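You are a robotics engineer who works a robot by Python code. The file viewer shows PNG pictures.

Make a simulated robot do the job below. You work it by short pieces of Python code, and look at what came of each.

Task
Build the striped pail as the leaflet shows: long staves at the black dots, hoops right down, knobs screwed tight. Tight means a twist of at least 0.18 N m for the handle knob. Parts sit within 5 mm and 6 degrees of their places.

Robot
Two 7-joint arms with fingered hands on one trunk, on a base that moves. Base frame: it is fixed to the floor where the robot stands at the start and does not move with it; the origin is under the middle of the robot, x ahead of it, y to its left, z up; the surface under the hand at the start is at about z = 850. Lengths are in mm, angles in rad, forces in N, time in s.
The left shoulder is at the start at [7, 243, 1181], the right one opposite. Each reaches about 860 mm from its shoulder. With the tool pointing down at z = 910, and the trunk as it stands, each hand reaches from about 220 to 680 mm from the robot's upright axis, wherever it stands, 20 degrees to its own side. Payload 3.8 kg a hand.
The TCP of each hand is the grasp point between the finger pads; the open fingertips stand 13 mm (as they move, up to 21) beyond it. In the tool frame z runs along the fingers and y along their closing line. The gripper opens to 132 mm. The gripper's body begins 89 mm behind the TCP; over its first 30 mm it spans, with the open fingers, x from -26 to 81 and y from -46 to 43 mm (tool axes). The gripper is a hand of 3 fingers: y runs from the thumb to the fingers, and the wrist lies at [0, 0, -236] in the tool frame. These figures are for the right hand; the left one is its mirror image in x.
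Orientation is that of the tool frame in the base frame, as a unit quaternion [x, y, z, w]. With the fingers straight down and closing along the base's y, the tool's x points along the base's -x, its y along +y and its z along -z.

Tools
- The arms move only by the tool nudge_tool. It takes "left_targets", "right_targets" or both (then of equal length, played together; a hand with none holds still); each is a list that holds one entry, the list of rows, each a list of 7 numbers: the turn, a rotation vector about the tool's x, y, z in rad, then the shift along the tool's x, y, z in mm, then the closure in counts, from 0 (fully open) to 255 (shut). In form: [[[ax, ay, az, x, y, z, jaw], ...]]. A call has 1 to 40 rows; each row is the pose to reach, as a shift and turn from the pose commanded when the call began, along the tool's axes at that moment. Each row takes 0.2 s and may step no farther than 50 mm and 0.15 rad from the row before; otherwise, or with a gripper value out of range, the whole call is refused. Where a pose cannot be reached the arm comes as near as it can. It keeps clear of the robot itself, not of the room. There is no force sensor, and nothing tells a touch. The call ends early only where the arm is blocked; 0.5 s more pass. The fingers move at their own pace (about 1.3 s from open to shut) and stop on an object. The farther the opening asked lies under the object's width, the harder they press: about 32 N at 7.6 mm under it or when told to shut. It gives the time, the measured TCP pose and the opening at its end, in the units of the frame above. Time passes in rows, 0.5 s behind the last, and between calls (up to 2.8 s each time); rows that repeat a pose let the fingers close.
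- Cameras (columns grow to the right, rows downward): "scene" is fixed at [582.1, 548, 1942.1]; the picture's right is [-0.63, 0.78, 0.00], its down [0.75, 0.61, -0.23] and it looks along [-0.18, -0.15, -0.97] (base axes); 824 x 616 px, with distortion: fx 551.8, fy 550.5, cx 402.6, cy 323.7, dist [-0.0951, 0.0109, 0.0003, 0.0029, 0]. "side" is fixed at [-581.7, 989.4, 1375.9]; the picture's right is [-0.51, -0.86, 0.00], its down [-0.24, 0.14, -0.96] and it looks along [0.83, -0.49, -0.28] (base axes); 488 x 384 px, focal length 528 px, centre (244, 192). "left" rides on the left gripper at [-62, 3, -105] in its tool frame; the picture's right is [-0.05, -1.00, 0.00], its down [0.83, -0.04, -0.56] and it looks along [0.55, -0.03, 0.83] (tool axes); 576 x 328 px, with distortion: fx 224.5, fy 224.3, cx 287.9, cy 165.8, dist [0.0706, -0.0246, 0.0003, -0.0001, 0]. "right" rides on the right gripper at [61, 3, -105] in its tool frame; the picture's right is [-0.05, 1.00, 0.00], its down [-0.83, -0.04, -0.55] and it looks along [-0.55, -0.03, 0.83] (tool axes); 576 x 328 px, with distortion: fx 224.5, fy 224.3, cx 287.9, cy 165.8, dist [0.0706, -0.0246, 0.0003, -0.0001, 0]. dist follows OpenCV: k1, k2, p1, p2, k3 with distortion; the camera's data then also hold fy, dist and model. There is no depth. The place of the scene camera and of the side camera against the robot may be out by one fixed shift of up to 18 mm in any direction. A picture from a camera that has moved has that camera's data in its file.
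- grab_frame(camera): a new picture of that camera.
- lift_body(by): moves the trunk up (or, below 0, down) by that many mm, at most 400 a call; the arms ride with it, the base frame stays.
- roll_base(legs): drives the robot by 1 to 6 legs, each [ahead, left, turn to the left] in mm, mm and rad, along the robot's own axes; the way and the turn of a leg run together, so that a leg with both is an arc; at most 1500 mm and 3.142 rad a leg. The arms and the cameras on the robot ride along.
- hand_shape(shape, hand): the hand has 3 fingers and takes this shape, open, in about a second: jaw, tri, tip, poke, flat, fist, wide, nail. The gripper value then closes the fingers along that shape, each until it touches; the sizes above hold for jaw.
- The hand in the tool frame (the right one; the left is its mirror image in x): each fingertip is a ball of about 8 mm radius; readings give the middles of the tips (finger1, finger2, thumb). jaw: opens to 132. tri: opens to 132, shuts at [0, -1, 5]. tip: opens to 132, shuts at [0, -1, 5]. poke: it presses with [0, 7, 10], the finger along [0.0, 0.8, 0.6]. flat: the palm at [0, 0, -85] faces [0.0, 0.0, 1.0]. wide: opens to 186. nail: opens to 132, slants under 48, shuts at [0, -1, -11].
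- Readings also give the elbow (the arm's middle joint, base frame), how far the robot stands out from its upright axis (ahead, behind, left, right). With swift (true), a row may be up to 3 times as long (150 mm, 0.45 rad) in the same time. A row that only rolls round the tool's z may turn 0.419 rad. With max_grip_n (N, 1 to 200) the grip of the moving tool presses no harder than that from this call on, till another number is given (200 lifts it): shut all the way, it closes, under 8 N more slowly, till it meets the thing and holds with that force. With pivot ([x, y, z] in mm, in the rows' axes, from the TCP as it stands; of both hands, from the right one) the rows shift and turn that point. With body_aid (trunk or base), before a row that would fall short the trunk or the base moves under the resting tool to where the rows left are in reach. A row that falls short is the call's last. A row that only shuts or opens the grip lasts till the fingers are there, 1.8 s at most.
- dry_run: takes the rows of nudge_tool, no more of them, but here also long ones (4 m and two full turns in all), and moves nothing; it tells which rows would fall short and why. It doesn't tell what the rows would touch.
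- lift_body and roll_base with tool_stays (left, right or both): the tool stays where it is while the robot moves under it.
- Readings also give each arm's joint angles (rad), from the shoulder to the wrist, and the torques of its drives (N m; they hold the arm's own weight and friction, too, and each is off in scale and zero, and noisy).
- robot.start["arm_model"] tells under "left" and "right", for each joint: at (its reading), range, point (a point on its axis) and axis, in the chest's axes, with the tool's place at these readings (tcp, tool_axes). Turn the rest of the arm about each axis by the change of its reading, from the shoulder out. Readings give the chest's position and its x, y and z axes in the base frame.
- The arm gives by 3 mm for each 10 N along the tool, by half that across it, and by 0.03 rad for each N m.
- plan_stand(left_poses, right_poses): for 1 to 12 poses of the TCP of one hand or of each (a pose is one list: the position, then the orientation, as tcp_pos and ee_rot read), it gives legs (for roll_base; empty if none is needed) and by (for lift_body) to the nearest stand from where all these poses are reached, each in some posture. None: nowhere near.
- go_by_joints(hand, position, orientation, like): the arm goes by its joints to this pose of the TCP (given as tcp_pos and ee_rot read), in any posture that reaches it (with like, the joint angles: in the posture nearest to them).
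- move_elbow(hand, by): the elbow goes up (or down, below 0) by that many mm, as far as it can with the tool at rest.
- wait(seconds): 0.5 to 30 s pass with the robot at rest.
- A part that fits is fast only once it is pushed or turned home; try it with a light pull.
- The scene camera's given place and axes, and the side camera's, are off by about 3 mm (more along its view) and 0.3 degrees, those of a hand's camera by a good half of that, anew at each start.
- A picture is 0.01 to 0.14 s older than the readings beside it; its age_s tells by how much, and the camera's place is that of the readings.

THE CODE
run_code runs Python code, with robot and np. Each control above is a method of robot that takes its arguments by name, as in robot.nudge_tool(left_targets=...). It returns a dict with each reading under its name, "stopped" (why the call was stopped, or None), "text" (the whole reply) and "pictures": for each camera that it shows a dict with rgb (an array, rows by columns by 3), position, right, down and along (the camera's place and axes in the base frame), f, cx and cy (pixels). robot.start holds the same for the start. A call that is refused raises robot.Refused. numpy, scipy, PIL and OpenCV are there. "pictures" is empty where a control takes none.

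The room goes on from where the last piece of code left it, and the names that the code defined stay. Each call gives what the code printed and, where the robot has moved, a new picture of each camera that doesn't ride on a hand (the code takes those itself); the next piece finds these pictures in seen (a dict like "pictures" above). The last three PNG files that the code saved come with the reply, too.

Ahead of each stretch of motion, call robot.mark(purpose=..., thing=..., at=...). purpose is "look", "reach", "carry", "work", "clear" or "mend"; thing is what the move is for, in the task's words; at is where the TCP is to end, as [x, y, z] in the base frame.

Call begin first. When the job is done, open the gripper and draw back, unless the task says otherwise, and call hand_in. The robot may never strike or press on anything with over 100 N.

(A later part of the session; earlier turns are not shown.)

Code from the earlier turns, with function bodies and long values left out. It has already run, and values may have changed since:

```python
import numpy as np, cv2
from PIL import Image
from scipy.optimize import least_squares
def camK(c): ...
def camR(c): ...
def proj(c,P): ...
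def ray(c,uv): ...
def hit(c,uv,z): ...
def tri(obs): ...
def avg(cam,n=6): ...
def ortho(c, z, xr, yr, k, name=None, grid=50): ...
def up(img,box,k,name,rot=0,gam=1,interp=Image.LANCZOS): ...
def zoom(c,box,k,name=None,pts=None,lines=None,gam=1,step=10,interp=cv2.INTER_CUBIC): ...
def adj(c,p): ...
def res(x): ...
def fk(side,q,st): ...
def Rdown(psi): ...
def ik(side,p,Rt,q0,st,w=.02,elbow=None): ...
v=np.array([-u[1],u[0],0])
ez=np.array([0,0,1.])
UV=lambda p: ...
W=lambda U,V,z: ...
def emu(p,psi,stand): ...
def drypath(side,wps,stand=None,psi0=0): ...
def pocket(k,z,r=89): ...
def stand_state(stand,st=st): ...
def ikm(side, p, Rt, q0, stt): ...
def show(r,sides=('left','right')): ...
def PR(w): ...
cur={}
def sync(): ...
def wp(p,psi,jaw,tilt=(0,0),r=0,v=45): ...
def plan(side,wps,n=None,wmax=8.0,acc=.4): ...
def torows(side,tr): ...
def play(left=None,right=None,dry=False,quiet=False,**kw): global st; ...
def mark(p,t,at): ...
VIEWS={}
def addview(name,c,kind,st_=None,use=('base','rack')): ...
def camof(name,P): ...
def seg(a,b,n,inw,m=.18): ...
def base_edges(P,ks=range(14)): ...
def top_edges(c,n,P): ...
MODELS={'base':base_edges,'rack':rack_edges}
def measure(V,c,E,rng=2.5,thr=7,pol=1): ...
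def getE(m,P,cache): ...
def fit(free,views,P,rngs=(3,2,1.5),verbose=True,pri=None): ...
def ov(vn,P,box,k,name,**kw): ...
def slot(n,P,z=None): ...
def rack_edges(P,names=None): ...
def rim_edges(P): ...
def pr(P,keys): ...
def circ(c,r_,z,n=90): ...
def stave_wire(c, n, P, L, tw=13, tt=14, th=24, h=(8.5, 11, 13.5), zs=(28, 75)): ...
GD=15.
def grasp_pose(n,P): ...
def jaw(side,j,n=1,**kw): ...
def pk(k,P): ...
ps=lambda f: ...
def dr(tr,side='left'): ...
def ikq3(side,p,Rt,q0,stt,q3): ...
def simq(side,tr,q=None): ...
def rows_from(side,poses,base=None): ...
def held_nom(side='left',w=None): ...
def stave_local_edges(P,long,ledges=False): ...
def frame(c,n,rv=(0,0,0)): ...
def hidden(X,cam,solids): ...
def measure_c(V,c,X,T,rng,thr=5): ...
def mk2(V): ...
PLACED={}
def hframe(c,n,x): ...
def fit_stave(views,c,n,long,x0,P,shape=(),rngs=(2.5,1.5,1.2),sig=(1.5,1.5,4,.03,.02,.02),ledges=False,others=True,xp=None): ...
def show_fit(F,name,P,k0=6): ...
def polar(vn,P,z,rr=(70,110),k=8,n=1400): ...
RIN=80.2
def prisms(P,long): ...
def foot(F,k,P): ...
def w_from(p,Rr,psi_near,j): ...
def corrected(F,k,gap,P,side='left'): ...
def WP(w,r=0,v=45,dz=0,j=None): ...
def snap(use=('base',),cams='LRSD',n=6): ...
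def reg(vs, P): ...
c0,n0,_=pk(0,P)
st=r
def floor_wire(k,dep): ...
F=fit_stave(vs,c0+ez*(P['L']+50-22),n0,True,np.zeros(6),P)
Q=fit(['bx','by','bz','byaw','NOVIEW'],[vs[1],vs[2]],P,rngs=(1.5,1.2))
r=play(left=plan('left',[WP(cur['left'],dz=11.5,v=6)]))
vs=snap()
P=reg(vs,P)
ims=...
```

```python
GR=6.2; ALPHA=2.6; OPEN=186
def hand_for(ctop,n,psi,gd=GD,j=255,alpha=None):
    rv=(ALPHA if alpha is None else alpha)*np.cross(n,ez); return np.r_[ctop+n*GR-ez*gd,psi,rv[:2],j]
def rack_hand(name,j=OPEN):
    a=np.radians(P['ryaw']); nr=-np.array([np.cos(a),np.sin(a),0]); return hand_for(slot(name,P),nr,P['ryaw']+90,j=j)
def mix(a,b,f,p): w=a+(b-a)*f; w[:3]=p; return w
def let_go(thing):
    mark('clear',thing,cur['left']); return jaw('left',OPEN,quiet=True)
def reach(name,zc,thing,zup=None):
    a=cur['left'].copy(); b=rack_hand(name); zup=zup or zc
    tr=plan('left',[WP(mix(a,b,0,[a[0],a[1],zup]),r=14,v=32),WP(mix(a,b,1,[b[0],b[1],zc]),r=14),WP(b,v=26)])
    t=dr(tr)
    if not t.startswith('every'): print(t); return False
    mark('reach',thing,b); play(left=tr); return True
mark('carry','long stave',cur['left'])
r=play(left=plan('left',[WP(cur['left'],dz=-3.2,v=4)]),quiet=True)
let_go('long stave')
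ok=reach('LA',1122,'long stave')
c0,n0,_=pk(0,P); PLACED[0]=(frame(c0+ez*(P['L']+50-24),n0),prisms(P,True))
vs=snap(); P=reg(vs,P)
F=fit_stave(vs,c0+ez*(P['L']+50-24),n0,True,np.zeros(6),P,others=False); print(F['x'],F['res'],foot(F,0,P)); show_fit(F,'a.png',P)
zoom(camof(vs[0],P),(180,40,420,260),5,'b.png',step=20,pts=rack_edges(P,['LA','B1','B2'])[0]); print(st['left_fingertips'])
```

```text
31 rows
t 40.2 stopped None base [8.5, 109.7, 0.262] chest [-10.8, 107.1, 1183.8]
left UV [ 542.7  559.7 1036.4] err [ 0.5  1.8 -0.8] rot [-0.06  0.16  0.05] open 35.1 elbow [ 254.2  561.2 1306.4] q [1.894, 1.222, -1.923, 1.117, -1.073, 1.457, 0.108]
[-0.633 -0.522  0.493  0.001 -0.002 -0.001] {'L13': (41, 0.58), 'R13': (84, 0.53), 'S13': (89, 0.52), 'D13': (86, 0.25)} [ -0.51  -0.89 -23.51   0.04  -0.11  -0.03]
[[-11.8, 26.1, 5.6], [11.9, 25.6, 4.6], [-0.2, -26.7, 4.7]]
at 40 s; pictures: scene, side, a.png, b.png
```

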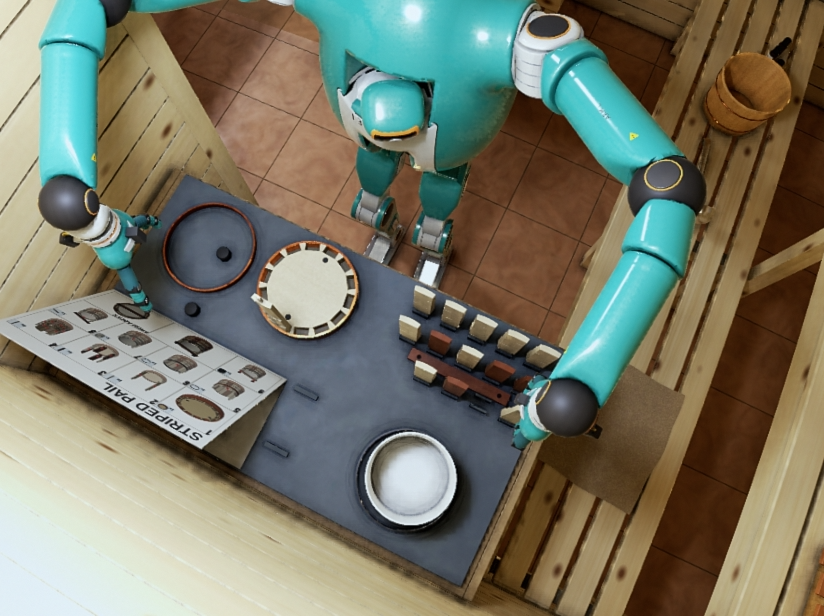

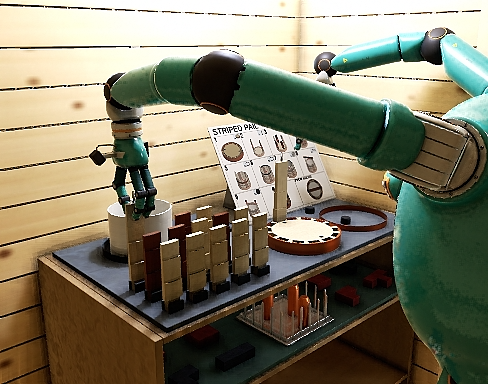

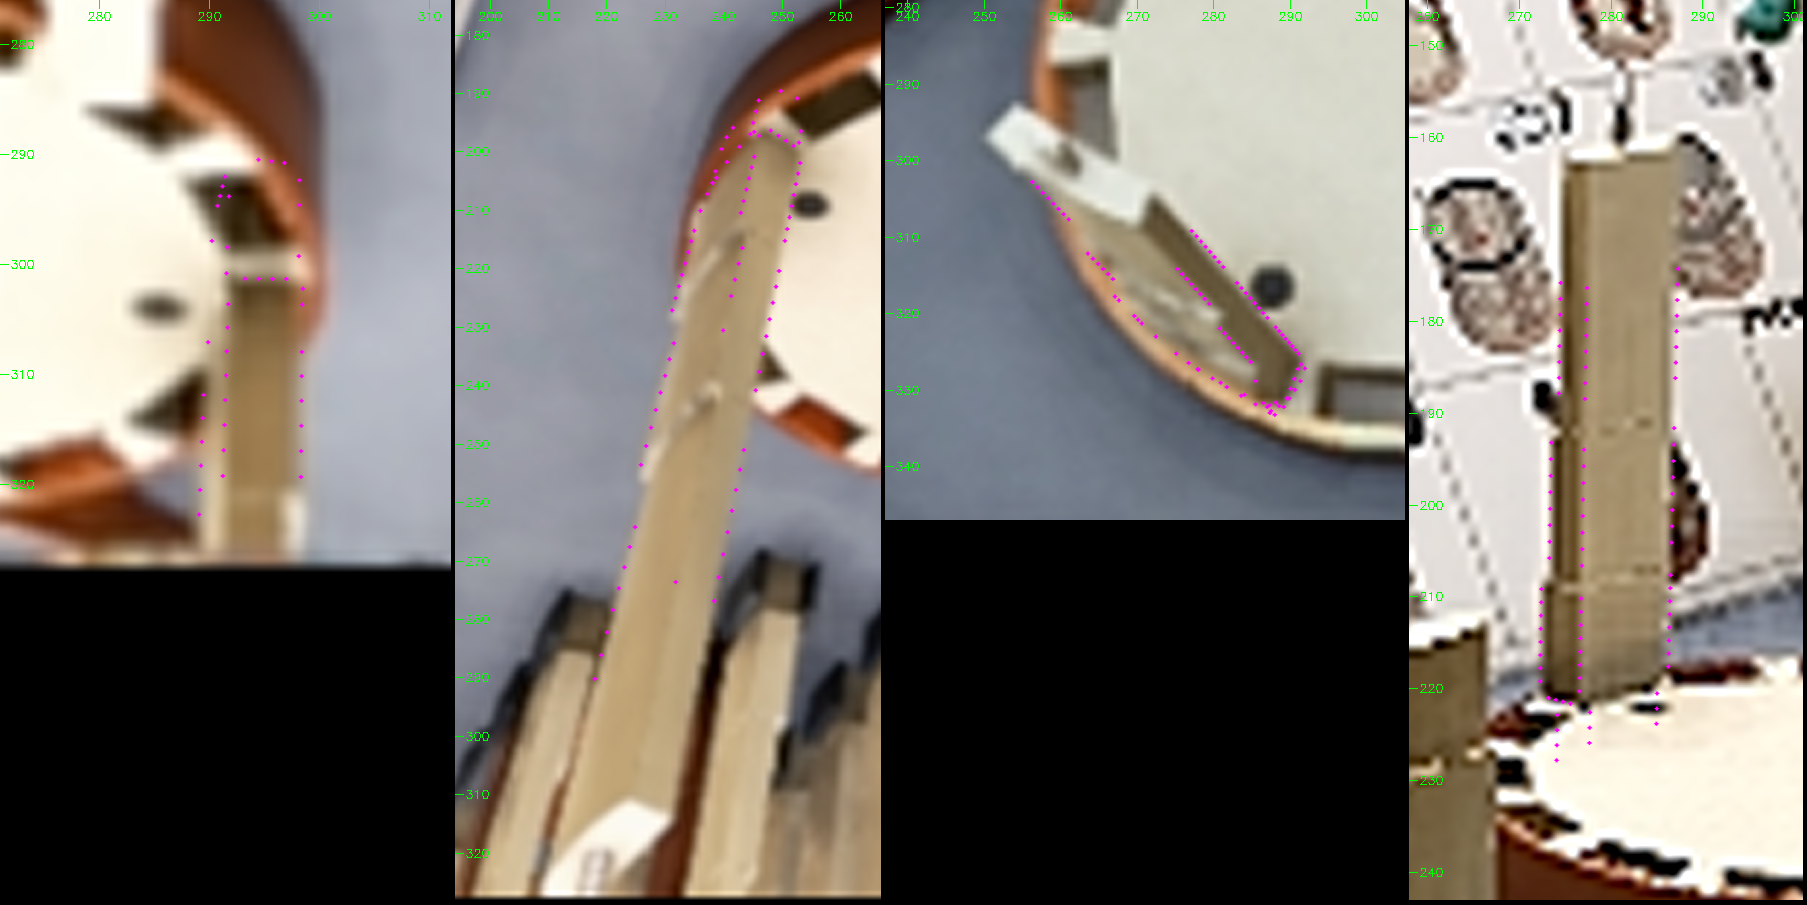

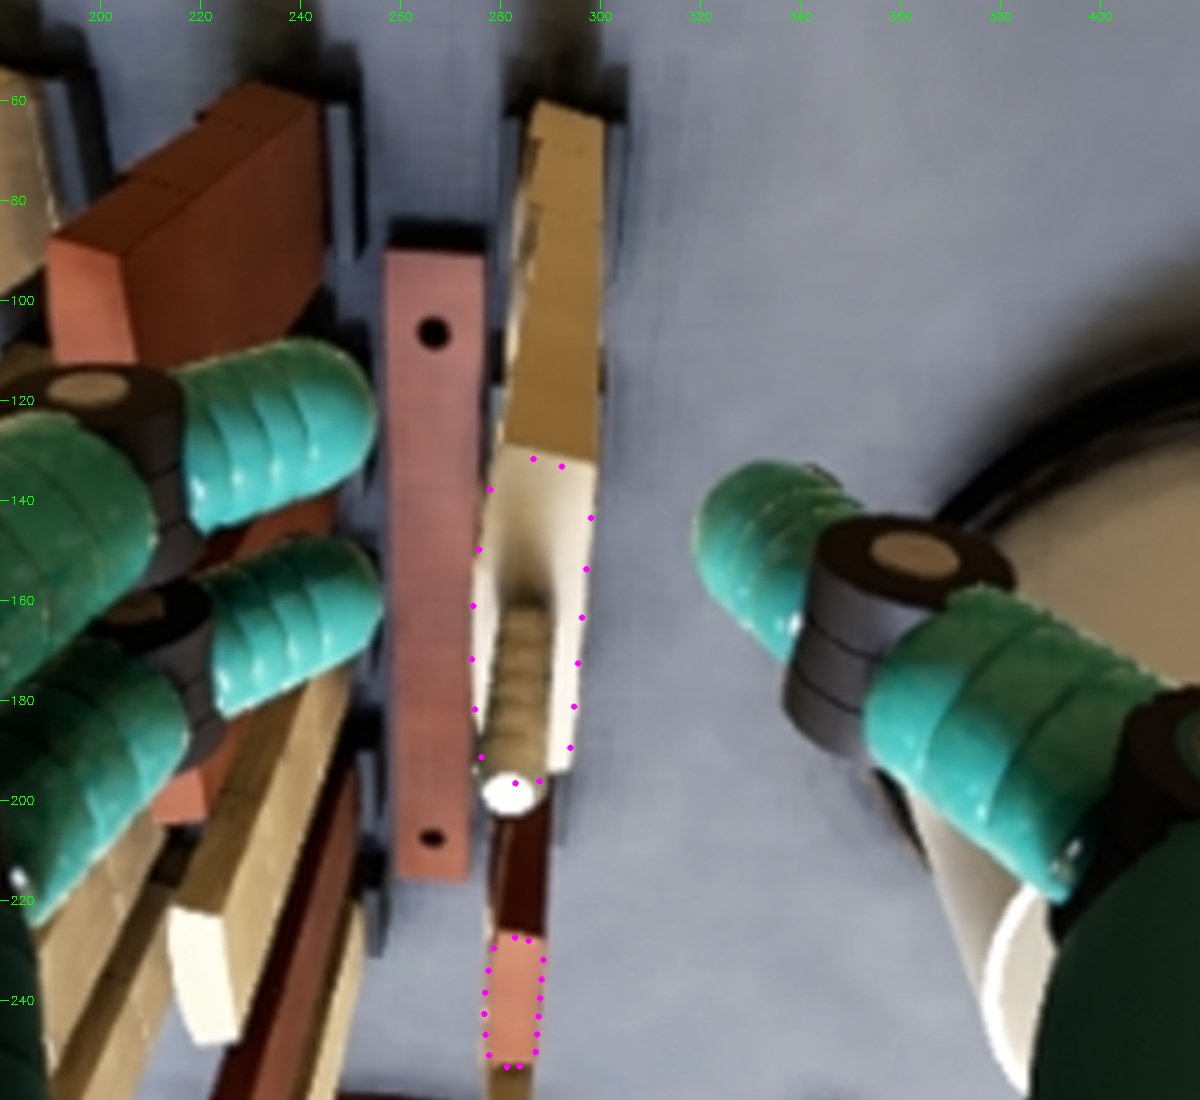

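```python
_measure=measure
SOL=[]
def measure(V,c,E,rng=2.5,thr=7,pol=1):
    ok,q,nv,g=_measure(V,c,E,rng,thr,pol)
    if SOL: 
        ok&=~hidden(E[0]+ez*.2,c['position'],SOL)
        for d in((2,0,0),(-2,0,0),(0,2,0),(0,-2,0)): ok&=~hidden(E[0]+ez*.2+d,c['position'],SOL)
    return ok,q,nv,g
def rimo_edges(P):
    a=np.radians(np.arange(0,360,5.)); n=np.c_[np.cos(a),np.sin(a),0*a]; t=np.c_[-n[:,1],n[:,0],0*a]
    return [np.array([P['bx'],P['by'],P['bz']])+n*100.05,t,-n]
def dot_edges(P):
    out=[]
    for k in(0,7):
        c0,n0,_=pk(k,P); cc=c0+n0*(P['dotr']-RIN); a=np.radians(np.arange(0,360,30.)); n=np.c_[np.cos(a),np.sin(a),0*a]
        out.append((cc+n*P['dots']+ez*P['dotz'],np.c_[-n[:,1],n[:,0],0*a],n))
    return [np.concatenate(x) for x in zip(*out)]
MODELS.update(rimo=rimo_edges,dots=dot_edges); P.update(dotr=68.,dots=6.,dotz=.3)
keep={n:VIEWS[n]['use'] for n in('S0','R0','R1','R2','L2')}
for n in keep: VIEWS[n]['use']=('dots',)
Q=fit(['dotr','dots','dotz','NOVIEW'],list(keep),P); pr(Q,['dotr','dots','dotz']); P.update({k:Q[k] for k in('dotr','dots','dotz')})
for n in keep: VIEWS[n]['use']=keep[n]
_hidden0=hidden
BASEPR=lambda:(frame(np.array([P['bx'],P['by'],P['bz']-.3]),np.array([1.,0,0])),[(circ((0,0),100,0,25)[:-1,:2],0,32)])
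def held_frame(w=None):
    w=cur['left'] if w is None else w; Rr=PR(w); y=Rr.apply([0,1,0]); n=np.r_[y[:2]/np.linalg.norm(y[:2]),0]; return w[:3]-n*GR+ez*GD,n
def assess(k,long,x0=None,pic='a.png',cams='LRSD',sig=(1.2,1.5,3,.015,.012,.012),starts=((0,0,0),(0,-4,0),(0,0,.012),(0,0,-.012))):
    global P,SOL
    use=(('base',tuple(j for j in range(14) if j not in PLACED)),'rimo','dots') if len(PLACED)<14 else('rimo','dots')
    vs=snap(use=use,cams=cams); c_,n_=held_frame()
    SOL=list(PLACED.values())+[(frame(c_,n_),prisms(P,long))]
    P=reg(vs,P); best=None
    PLACED['base']=BASEPR()
    for s in (starts if x0 is None else [(0,0,0)]):
        x=np.array([s[0],0,s[1],s[2],0,0.]) if x0 is None else np.array(x0)
        F=fit_stave(vs,c_,n_,long,x,P,sig=sig,xp=np.zeros(6) if x0 is None else x0)
        F['score']=sum(float(np.exp(-.5*d*d).sum()) for d in [((proj(camof(vn,P),F['X'][ok])-q)*nv).sum(1)/.4 for vn,ok,q,nv in F['Ms']])
        if best is None or F['score']>best['score']: best=F
    del PLACED['base']
    F=best; F['vs']=vs; print('x',F['x'],F['res'],'\nfoot',foot(F,k,P),'view corr',[round(P['v%s_%d'%(vs[0],i)]*(1 if i<3 else 1000),1) for i in range(6)])
    if pic: show_fit(F,pic,P)
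    return F
def carry(k,long,psi1,zc,thing,gap=12,via=None,out=0,pre=28):
    a=cur['left'].copy(); c0,n0,_=pk(k,P); Lg=P['L']+(50 if long else 0)
    b=hand_for(c0+ez*(Lg+gap),n0,psi1)
    pts=[a[:3]+ez*(65 if long else 45),np.r_[a[:2],zc]]+list(via or [])
    wps=[WP(mix(a,b,0,a[:3]+ez*24),v=16),WP(mix(a,b,0,pts[0]),v=34,r=6)]
    L_=np.cumsum([0]+[np.linalg.norm(q-p) for p,q in zip(pts[:-1],pts[1:])])
    for p,l in zip(pts[1:],L_[1:]): wps.append(WP(mix(a,b,l/L_[-1],p),r=22))
    if out: wps.append(WP(mix(a,b,1,b[:3]+ez*(pre+22)+n0*out),r=8,v=32))
    wps+=[WP(mix(a,b,1,b[:3]+ez*pre),r=6,v=26),WP(b,v=18)]
    tr=plan('left',wps); t=dr(tr)
    if not t.startswith('every'): print(t); return False
    mark('carry',thing,b[:3]-ez*(gap+24)); play(left=tr); return True
r=jaw('left',255,max_grip_n=25); print(r['left_fingertips'])
c7,n7,th=pk(7,P); zc=862+190.5-GD+140.5+24
ok=carry(7,True,th-90,zc,'long stave',via=[W(440,270,zc),c7+n7*GR+ez*(190.5-GD+12+55)])
F=assess(7,True)
```

```text
S0 dots 24 med|d| 0.08
R0 dots 24 med|d| 0.05
R1 dots 24 med|d| 0.05
R2 dots 24 med|d| 0.05
L2 dots 24 med|d| 0.07
dotr=67.95(0.09), dots=5.76(0.06), dotz=0.42(0.15)
1 rows
t 42.0 stopped None base [8.5, 109.7, 0.262] chest [-10.7, 107.1, 1183.8]
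left UV [ 542.6  559.5 1036.2] err [ 0.5  1.6 -1. ] rot [-0.06  0.16  0.05] open 7.1 elbow [ 254.2  561.2 1306.4] q [1.894, 1.222, -1.923, 1.117, -1.075, 1.457, 0.108]
[[-12.4, 10.4, 5.0], [12.2, 10.6, 5.7], [-0.1, -11.4, 3.3]]
21 rows
t 46.7 stopped None base [8.5, 109.7, 0.262] chest [-9.1, 106.0, 1182.1]
left UV [ 400.3  105.2 1081.3] err [-1.2  1.8  0.1] rot [-0.07  0.08 -0.19] open 7.4 elbow [ 302.4  367.  1406. ] q [2.306, 0.644, -1.778, 1.714, -0.876, 1.243, 1.171]
x [ 1.079 -1.346  1.804 -0.017  0.     0.002] {'L14': (76, 0.59), 'R14': (69, 0.38), 'S14': (86, 0.34), 'D14': (105, 0.3)} 
foot [-2.18 -1.33 13.83 -0.98  0.01  0.12] view corr [np.float64(0.6), np.float64(-1.0), np.float64(-0.6), np.float64(-0.9), np.float64(-0.0), np.float64(-0.5)]
at 47 s; pictures: scene, side, a.png
```

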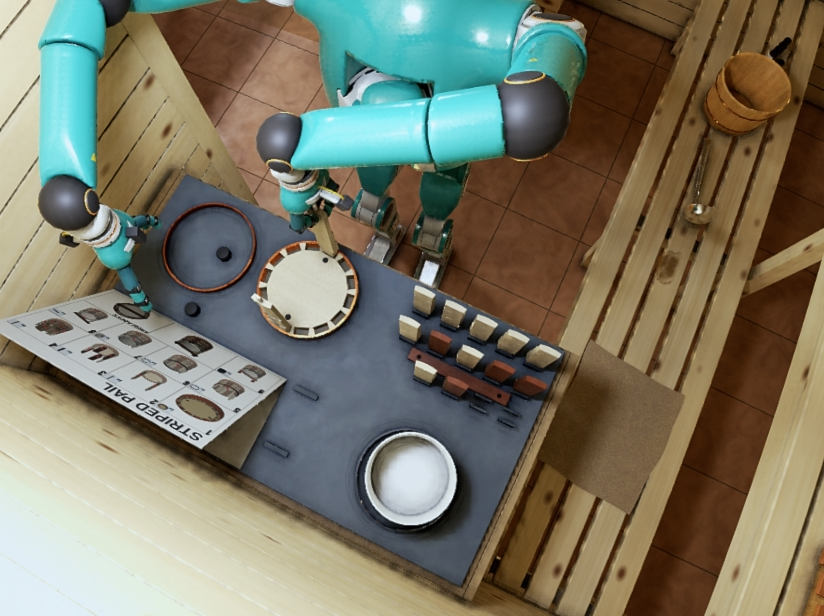

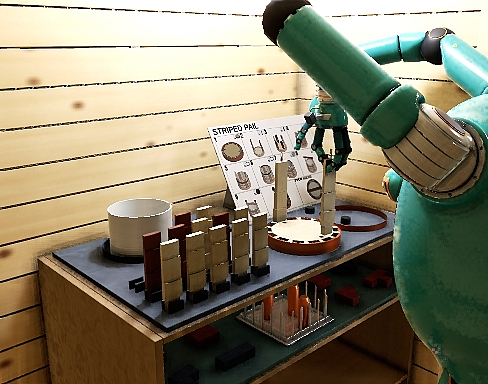

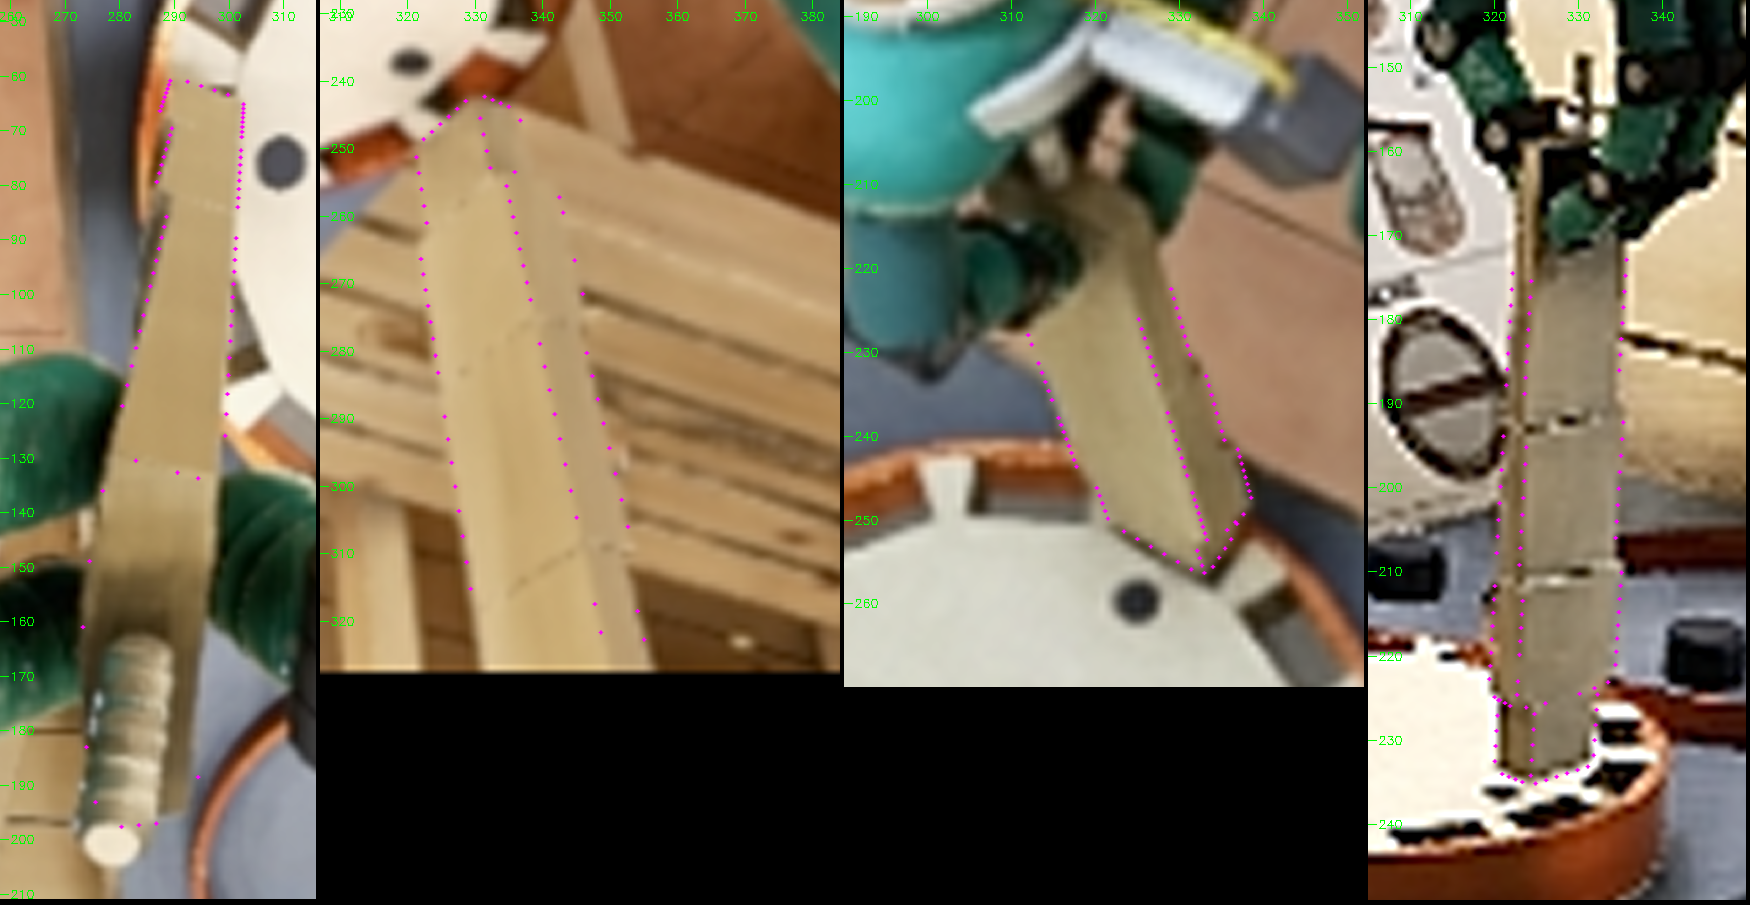

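```python
def lower(F,k,gap,gain=1.,lean=0.):
    f=foot(F,k,P); c0,n0,_=pk(k,P); t0=np.array([-n0[1],n0[0],0]); w=cur['left'].copy()
    if lean:
        wc=corrected(F,k,f[2],P); w=w+(wc-w)*lean; gain=gain*(1-lean)
    w[:3]+=-gain*(f[0]*n0+f[1]*t0); a=cur['left'].copy(); dz=gap-f[2]
    if gap>0: tr=np.array([mix(a,w,fr,a[:3]+(w[:3]-a[:3])*fr+ez*dz*fz) for fr,fz in((.6,.25),(1,.65),(1,1))])
    else:
        z0=min(0,1.5-f[2]); tr=np.array([WP(w,dz=d)['w'] for d in(z0*.4,z0,z0+(dz-z0)*.45,dz)])
    play(left=tr,quiet=True); print('tq',st['left_joint torques'])
def rel(F,wprev):
    # in-hand state carried over as the next initial guess
    cc,M=F['fr']; T=PR(cur['left'])*PR(wprev).inv(); cc2=cur['left'][:3]+T.apply(cc-wprev[:3]); M2=T.as_matrix()@M
    c_,n_=held_frame(); t=np.array([-n_[1],n_[0],0]); d=cc2-c_
    return np.array([d@n_,d@t,d[2],M2[:,2]@n_,M2[:,2]@t,M2[:,0]@t])
w0=cur['left'].copy(); lower(F,7,3.5)
F=assess(7,True,x0=rel(F,w0))
```

```text
tq [13.68, 5.54, 4.21, -3.52, -0.12, -0.1, -0.04]
x [ 1.857  0.173 -1.433 -0.023 -0.006 -0.01 ] {'L15': (76, 0.61), 'R15': (72, 0.34), 'S15': (84, 0.49), 'D15': (101, 0.34)} 
foot [-0.26  0.32  0.29 -1.29 -0.35 -0.59] view corr [np.float64(-0.0), np.float64(-0.4), np.float64(-0.2), np.float64(-0.6), np.float64(0.4), np.float64(-0.8)]
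at 48 s; pictures: scene, side, a.png
```

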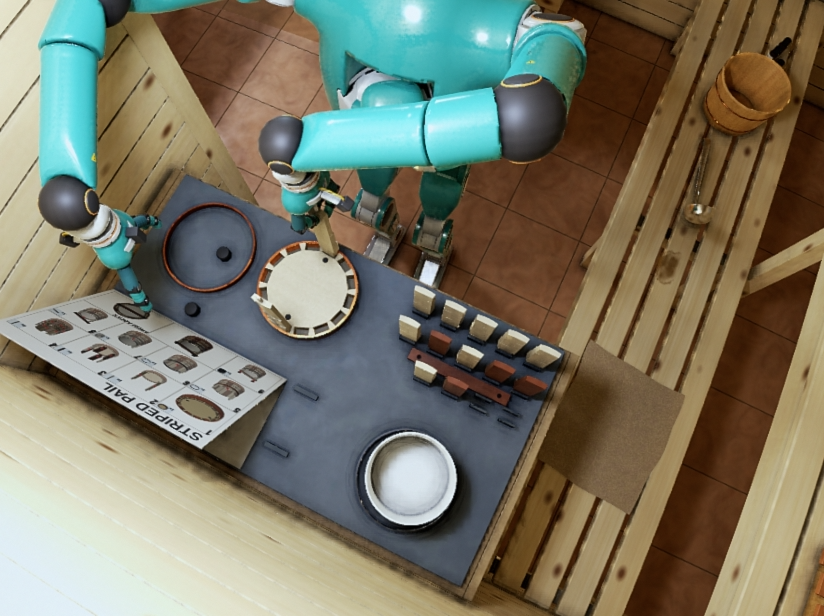

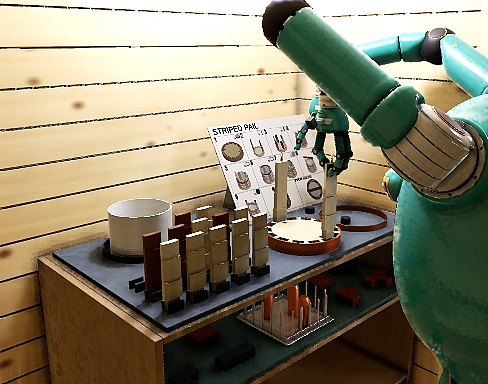

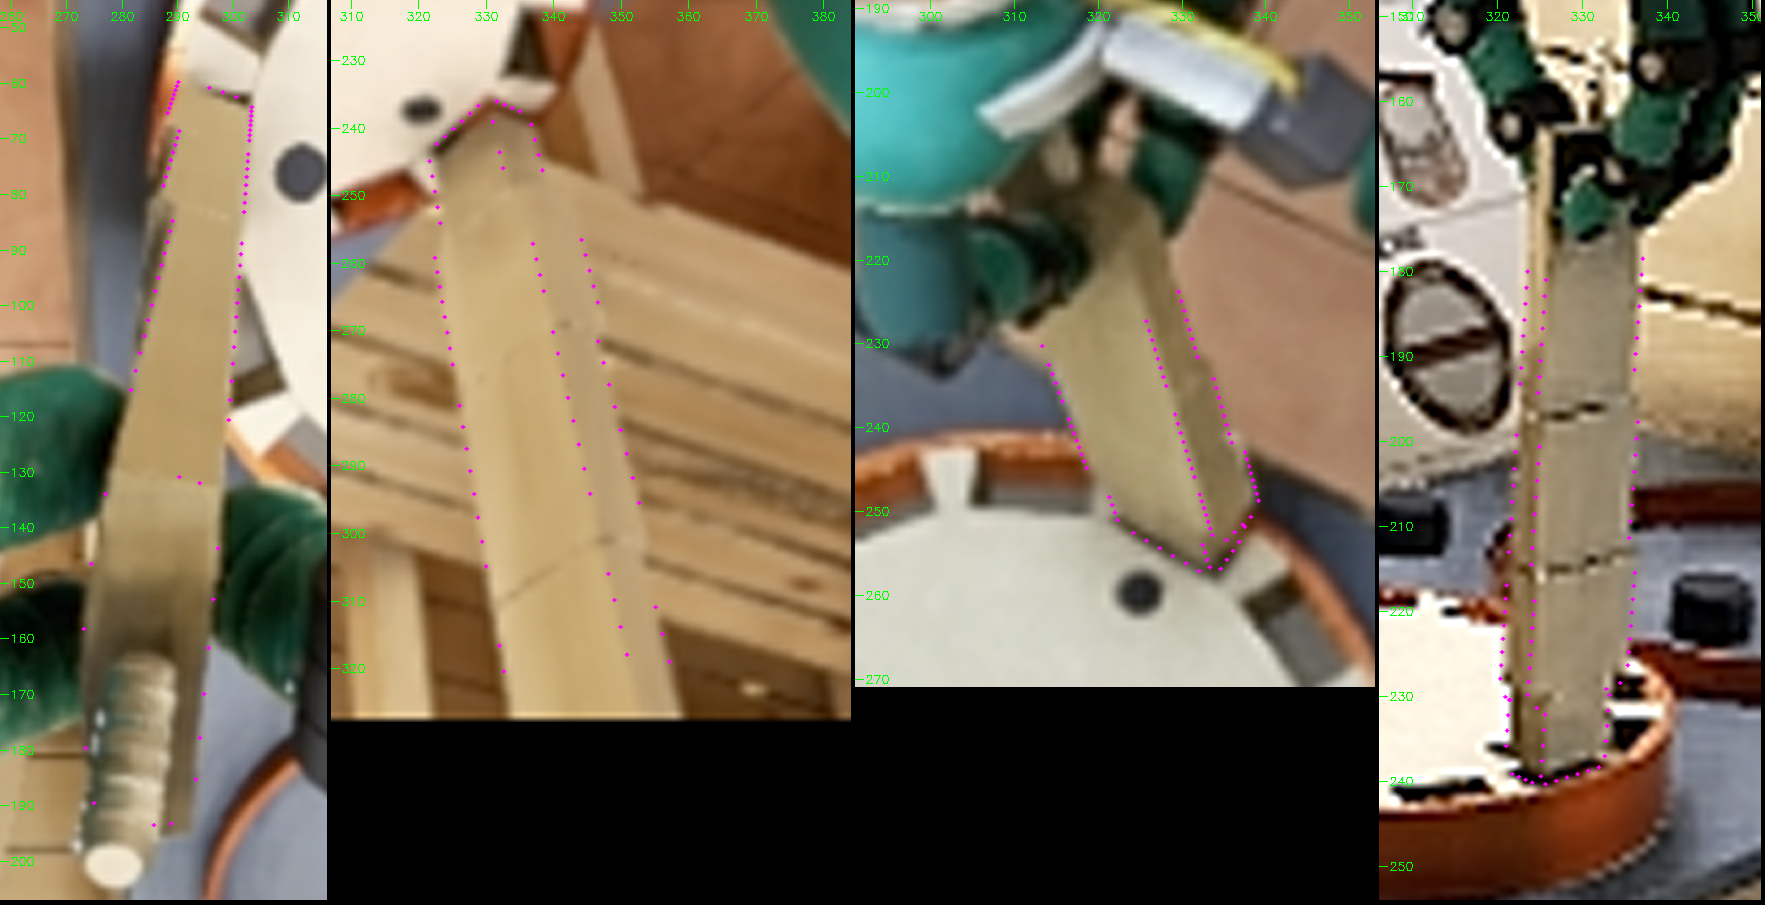

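```python
def track(F,cams='L',vs=None):
    global P,SOL
    if vs is None:
        use=(('base',tuple(j for j in range(14) if j not in PLACED)),'rimo','dots'); vs=snap(use=use,cams=cams)
    ca=camof(F['vs'][0],P)
    def mv():
        cb=camof(vs[0],P); T=camR(cb).T@camR(ca); cc,M=F['fr']; return (cb['position']+T@(cc-ca['position']),T@M)
    SOL=list(PLACED.values())+[(mv(),prisms(P,F['long']))]; P=reg(vs,P)
    G=dict(F); G['fr']=mv(); G['vs']=vs
    # shift of the stave in the hand picture
    a=VIEWS[F['vs'][0]]['c']['rgb'][118:200,272:305].astype(np.float32).mean(2); b=VIEWS[vs[0]]['c']['rgb'][118:200,272:305].astype(np.float32).mean(2)
    G['slip']=np.round(cv2.phaseCorrelate(a,b,cv2.createHanningWindow(a.shape[::-1],cv2.CV_32F))[0],2)
    return G
# redo the first fit to have it at hand
vs14=['L14','R14','S14','D14']; c_,n_=held_frame(w0)
F14=fit_stave(vs14,c_,n_,True,[1.08,-1.35,1.8,-.017,0,0],P); F14['vs']=vs14
G=track(F14,vs=F['vs']); print(foot(F14,7,P),foot(G,7,P),G['slip'])
lower(G,7,-6,gain=.7)
G2=track(G); print(foot(G2,7,P),G2['slip']); show(st,('left',))
```

```text
[-2.2  -1.4  13.83 -1.02 -0.05 -0.  ] [ 0.36  0.71  3.66 -1.01 -0.04  0.02] [-0.06  0.12]
tq [14.42, 5.43, 4.41, -3.33, -0.13, -0.18, -0.04]
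[-0.66  0.95 -5.99 -1.04 -0.07  0.01] [-0.01 -0.15]
t 48.8 stopped None base [8.5, 109.7, 0.262] chest [-9.2, 106.0, 1182.1]
left UV [ 398.9  102.6 1061.6] err [-0.2 -0.   0.4] rot [-0.06  0.08 -0.02] open 6.7 elbow [ 309.7  367.4 1393.3] q [2.283, 0.627, -1.794, 1.735, -0.906, 1.199, 1.196]
at 49 s; pictures: scene, side
```

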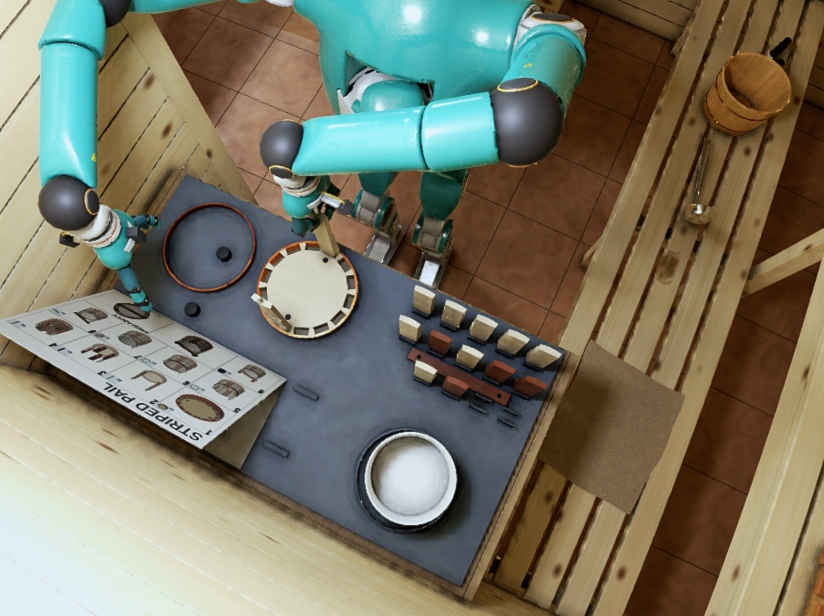

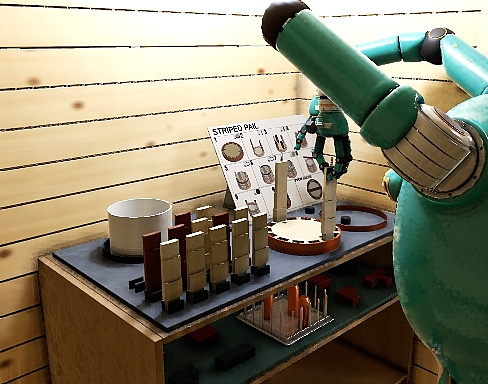

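```python
def seat(G,k,thing,over=1.5):
    f=foot(G,k,P); c0,n0,_=pk(k,P); t0=np.array([-n0[1],n0[0],0]); w=cur['left'].copy()
    w[:3]+=-.7*(np.clip(f[0],-1,1)*n0+np.clip(f[1],-1.5,1.5)*t0); w[2]+=-24-over-f[2]
    play(left=plan('left',[WP(w,v=10)]),quiet=True); G3=track(G); f=foot(G3,k,P); print('seated',f,G3['slip'],'tq',st['left_joint torques']); return G3
def placed(k,long):
    c0,n0,_=pk(k,P); PLACED[k]=(frame(c0+ez*(P['L']+(50 if long else 0)-24),n0),prisms(P,long))
def hand_for(ctop,n,psi,gd=None,j=255,alpha=None):
    rv=(ALPHA if alpha is None else alpha)*np.cross(n,ez); return np.r_[ctop+n*GR-ez*(GD if gd is None else gd),psi,rv[:2],j]
def reach(name,thing,zup=1112,zc=1050):
    a=cur['left'].copy(); b=rack_hand(name); wps=[WP(mix(a,b,0,[a[0],a[1],zup]),r=14,v=34)]
    Va,Vb=a[:3]@v,b[:3]@v; f=np.clip((215-Va)/(Vb-Va),0,1)
    if f>.08: p=a[:3]+(b[:3]-a[:3])*f; p[2]=zup; wps.append(WP(mix(a,b,f,p),r=30))
    wps+=[WP(mix(a,b,1,[b[0],b[1],zc]),r=16),WP(b,v=24)]
    tr=plan('left',wps); t=dr(tr)
    if not t.startswith('every'): print(t); return False
    mark('reach',thing,b); play(left=tr); return True
def check_placed(ks,pic='a.png'):
    global P,SOL
    use=(('base',tuple(j for j in range(14) if j not in PLACED)),'rimo','dots') if len(PLACED)<14 else('rimo','dots')
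    vs=snap(use=use,cams='RSD'); SOL=list(PLACED.values())
    Q=fit(['bx','by','byaw','NOVIEW'],[vs[1]],P,rngs=(2,1.2),verbose=False); print('base moved (scene cam)',np.round([Q[k]-P[k] for k in('bx','by','byaw')],2))
    P=reg(vs,P); out={}
    for k in ks:
        lg=k in(0,7); c0,n0,_=pk(k,P); me=PLACED.pop(k); PLACED['base']=BASEPR()
        F=fit_stave(vs,c0+ez*(P['L']+(50 if lg else 0)-24),n0,lg,np.zeros(6),P,sig=(1,1,1,.01,.01,.02),top=True); del PLACED['base']; PLACED[k]=me; out[k]=F
        print(k,'foot',foot(F,k,P),F['res'])
    if pic: show_fit(F,pic,P)
    return out
import inspect
def fit_stave(views,c,n,long,x0,P,shape=(),rngs=(2.5,1.5,1.2),sig=(1.5,1.5,4,.03,.02,.02),ledges=False,others=True,xp=None,top=False):
    x=np.r_[x0,[P[k] for k in shape]].astype(float); xp=np.array(x0 if xp is None else xp,float); s0=np.array([P[k] for k in shape])
    cs={vn:camof(vn,P) for vn in views}; loc=stave_local_edges(P,long,ledges)
    def geo(x):
        Q=P
        if shape: Q=dict(P);Q.update(zip(shape,x[6:]))
        X,T=stave_local_edges(Q,long,ledges) if shape else loc; cc,M=hframe(c,n,x); return cc+X@M.T,T@M.T,(cc,M),Q
    for rng in rngs:
        X,T,fr,Q=geo(x); sol=[(fr,prisms(Q,long))]+(list(PLACED.values()) if others else []); Ms=[]
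        for vn in views:
            mk2(VIEWS[vn]); ok,q,nv=measure_c(VIEWS[vn],cs[vn],X,T,rng); ok&=~hidden(X,cs[vn]['position'],sol)
            if VIEWS[vn]['kind']!='L' and not top: ok&=X[:,2]<c[2]-30
            Ms.append((vn,ok,q[ok],nv[ok]))
        def f(x,split=False):
            X=geo(x)[0]; out=[((proj(cs[vn],X[ok])-q)*nv).sum(1)/{'L':.35,'R':.45,'S':.55,'D':.8}[VIEWS[vn]['kind']] for vn,ok,q,nv in Ms]
            if split: return out
            d=np.concatenate(out); return np.r_[np.sign(d)*np.sqrt(np.log1p(d*d)),(x[:6]-xp)/sig,(x[6:]-s0)/2]
        o=least_squares(f,x,x_scale=np.r_[1,1,1,.01,.01,.01,np.ones(len(shape))]); x=o.x
    X,T,fr,Q=geo(x); C=np.linalg.inv(o.jac.T@o.jac)
    return dict(x=x,fr=fr,Q=Q,X=X,Ms=Ms,sd=np.sqrt(np.diag(C)),cost=o.cost,res={m[0]:(int(m[1].sum()),round(float(np.median(np.abs(d))),2) if len(d) else None) for m,d in zip(Ms,f(x,True))},long=long)
G3=seat(G2,7,'long stave')
if foot(G3,7,P)[2]<-23:
    let_go('long stave'); placed(7,True); GD=12.; ALPHA=3.3; GR=5.8
    reach('B2','dark stave')
    check_placed([0,7])
    c=avg('left',4); addview('Lt',c,'L',st); zoom(camof('Lt',P),(180,40,420,260),4,'b.png',step=20,pts=rack_edges(P,['B2','B1'])[0])
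```

```text
seated [  0.28  -0.37 -23.87  -1.07  -0.05   0.04] [0.02 0.06] tq [12.51, 4.53, 3.66, -3.1, -0.05, -0.04, -0.08]
15 rows
t 54.9 stopped None base [8.5, 109.7, 0.262] chest [-9.0, 106.1, 1181.9]
left UV [541.3 439.4 991.5] err [-0.9  1.1  1.4] rot [-0.19 -0.14  0.05] open 36.1 elbow [ 283.8  536.7 1309.9] q [1.93, 1.108, -1.962, 1.368, -1.07, 1.3, 0.426]
base moved (scene cam) [0.02 0.08 0.01]
0 foot [ -0.31  -0.61 -24.09   0.14   0.07  -0.22] {'R18': (99, 0.44), 'S18': (113, 0.37), 'D18': (114, 0.25)}
7 foot [ -0.3    0.03 -24.14   0.04  -0.01  -0.02] {'R18': (65, 0.25), 'S18': (111, 0.27), 'D18': (117, 0.31)}
at 55 s; pictures: scene, side, a.png, b.png
```

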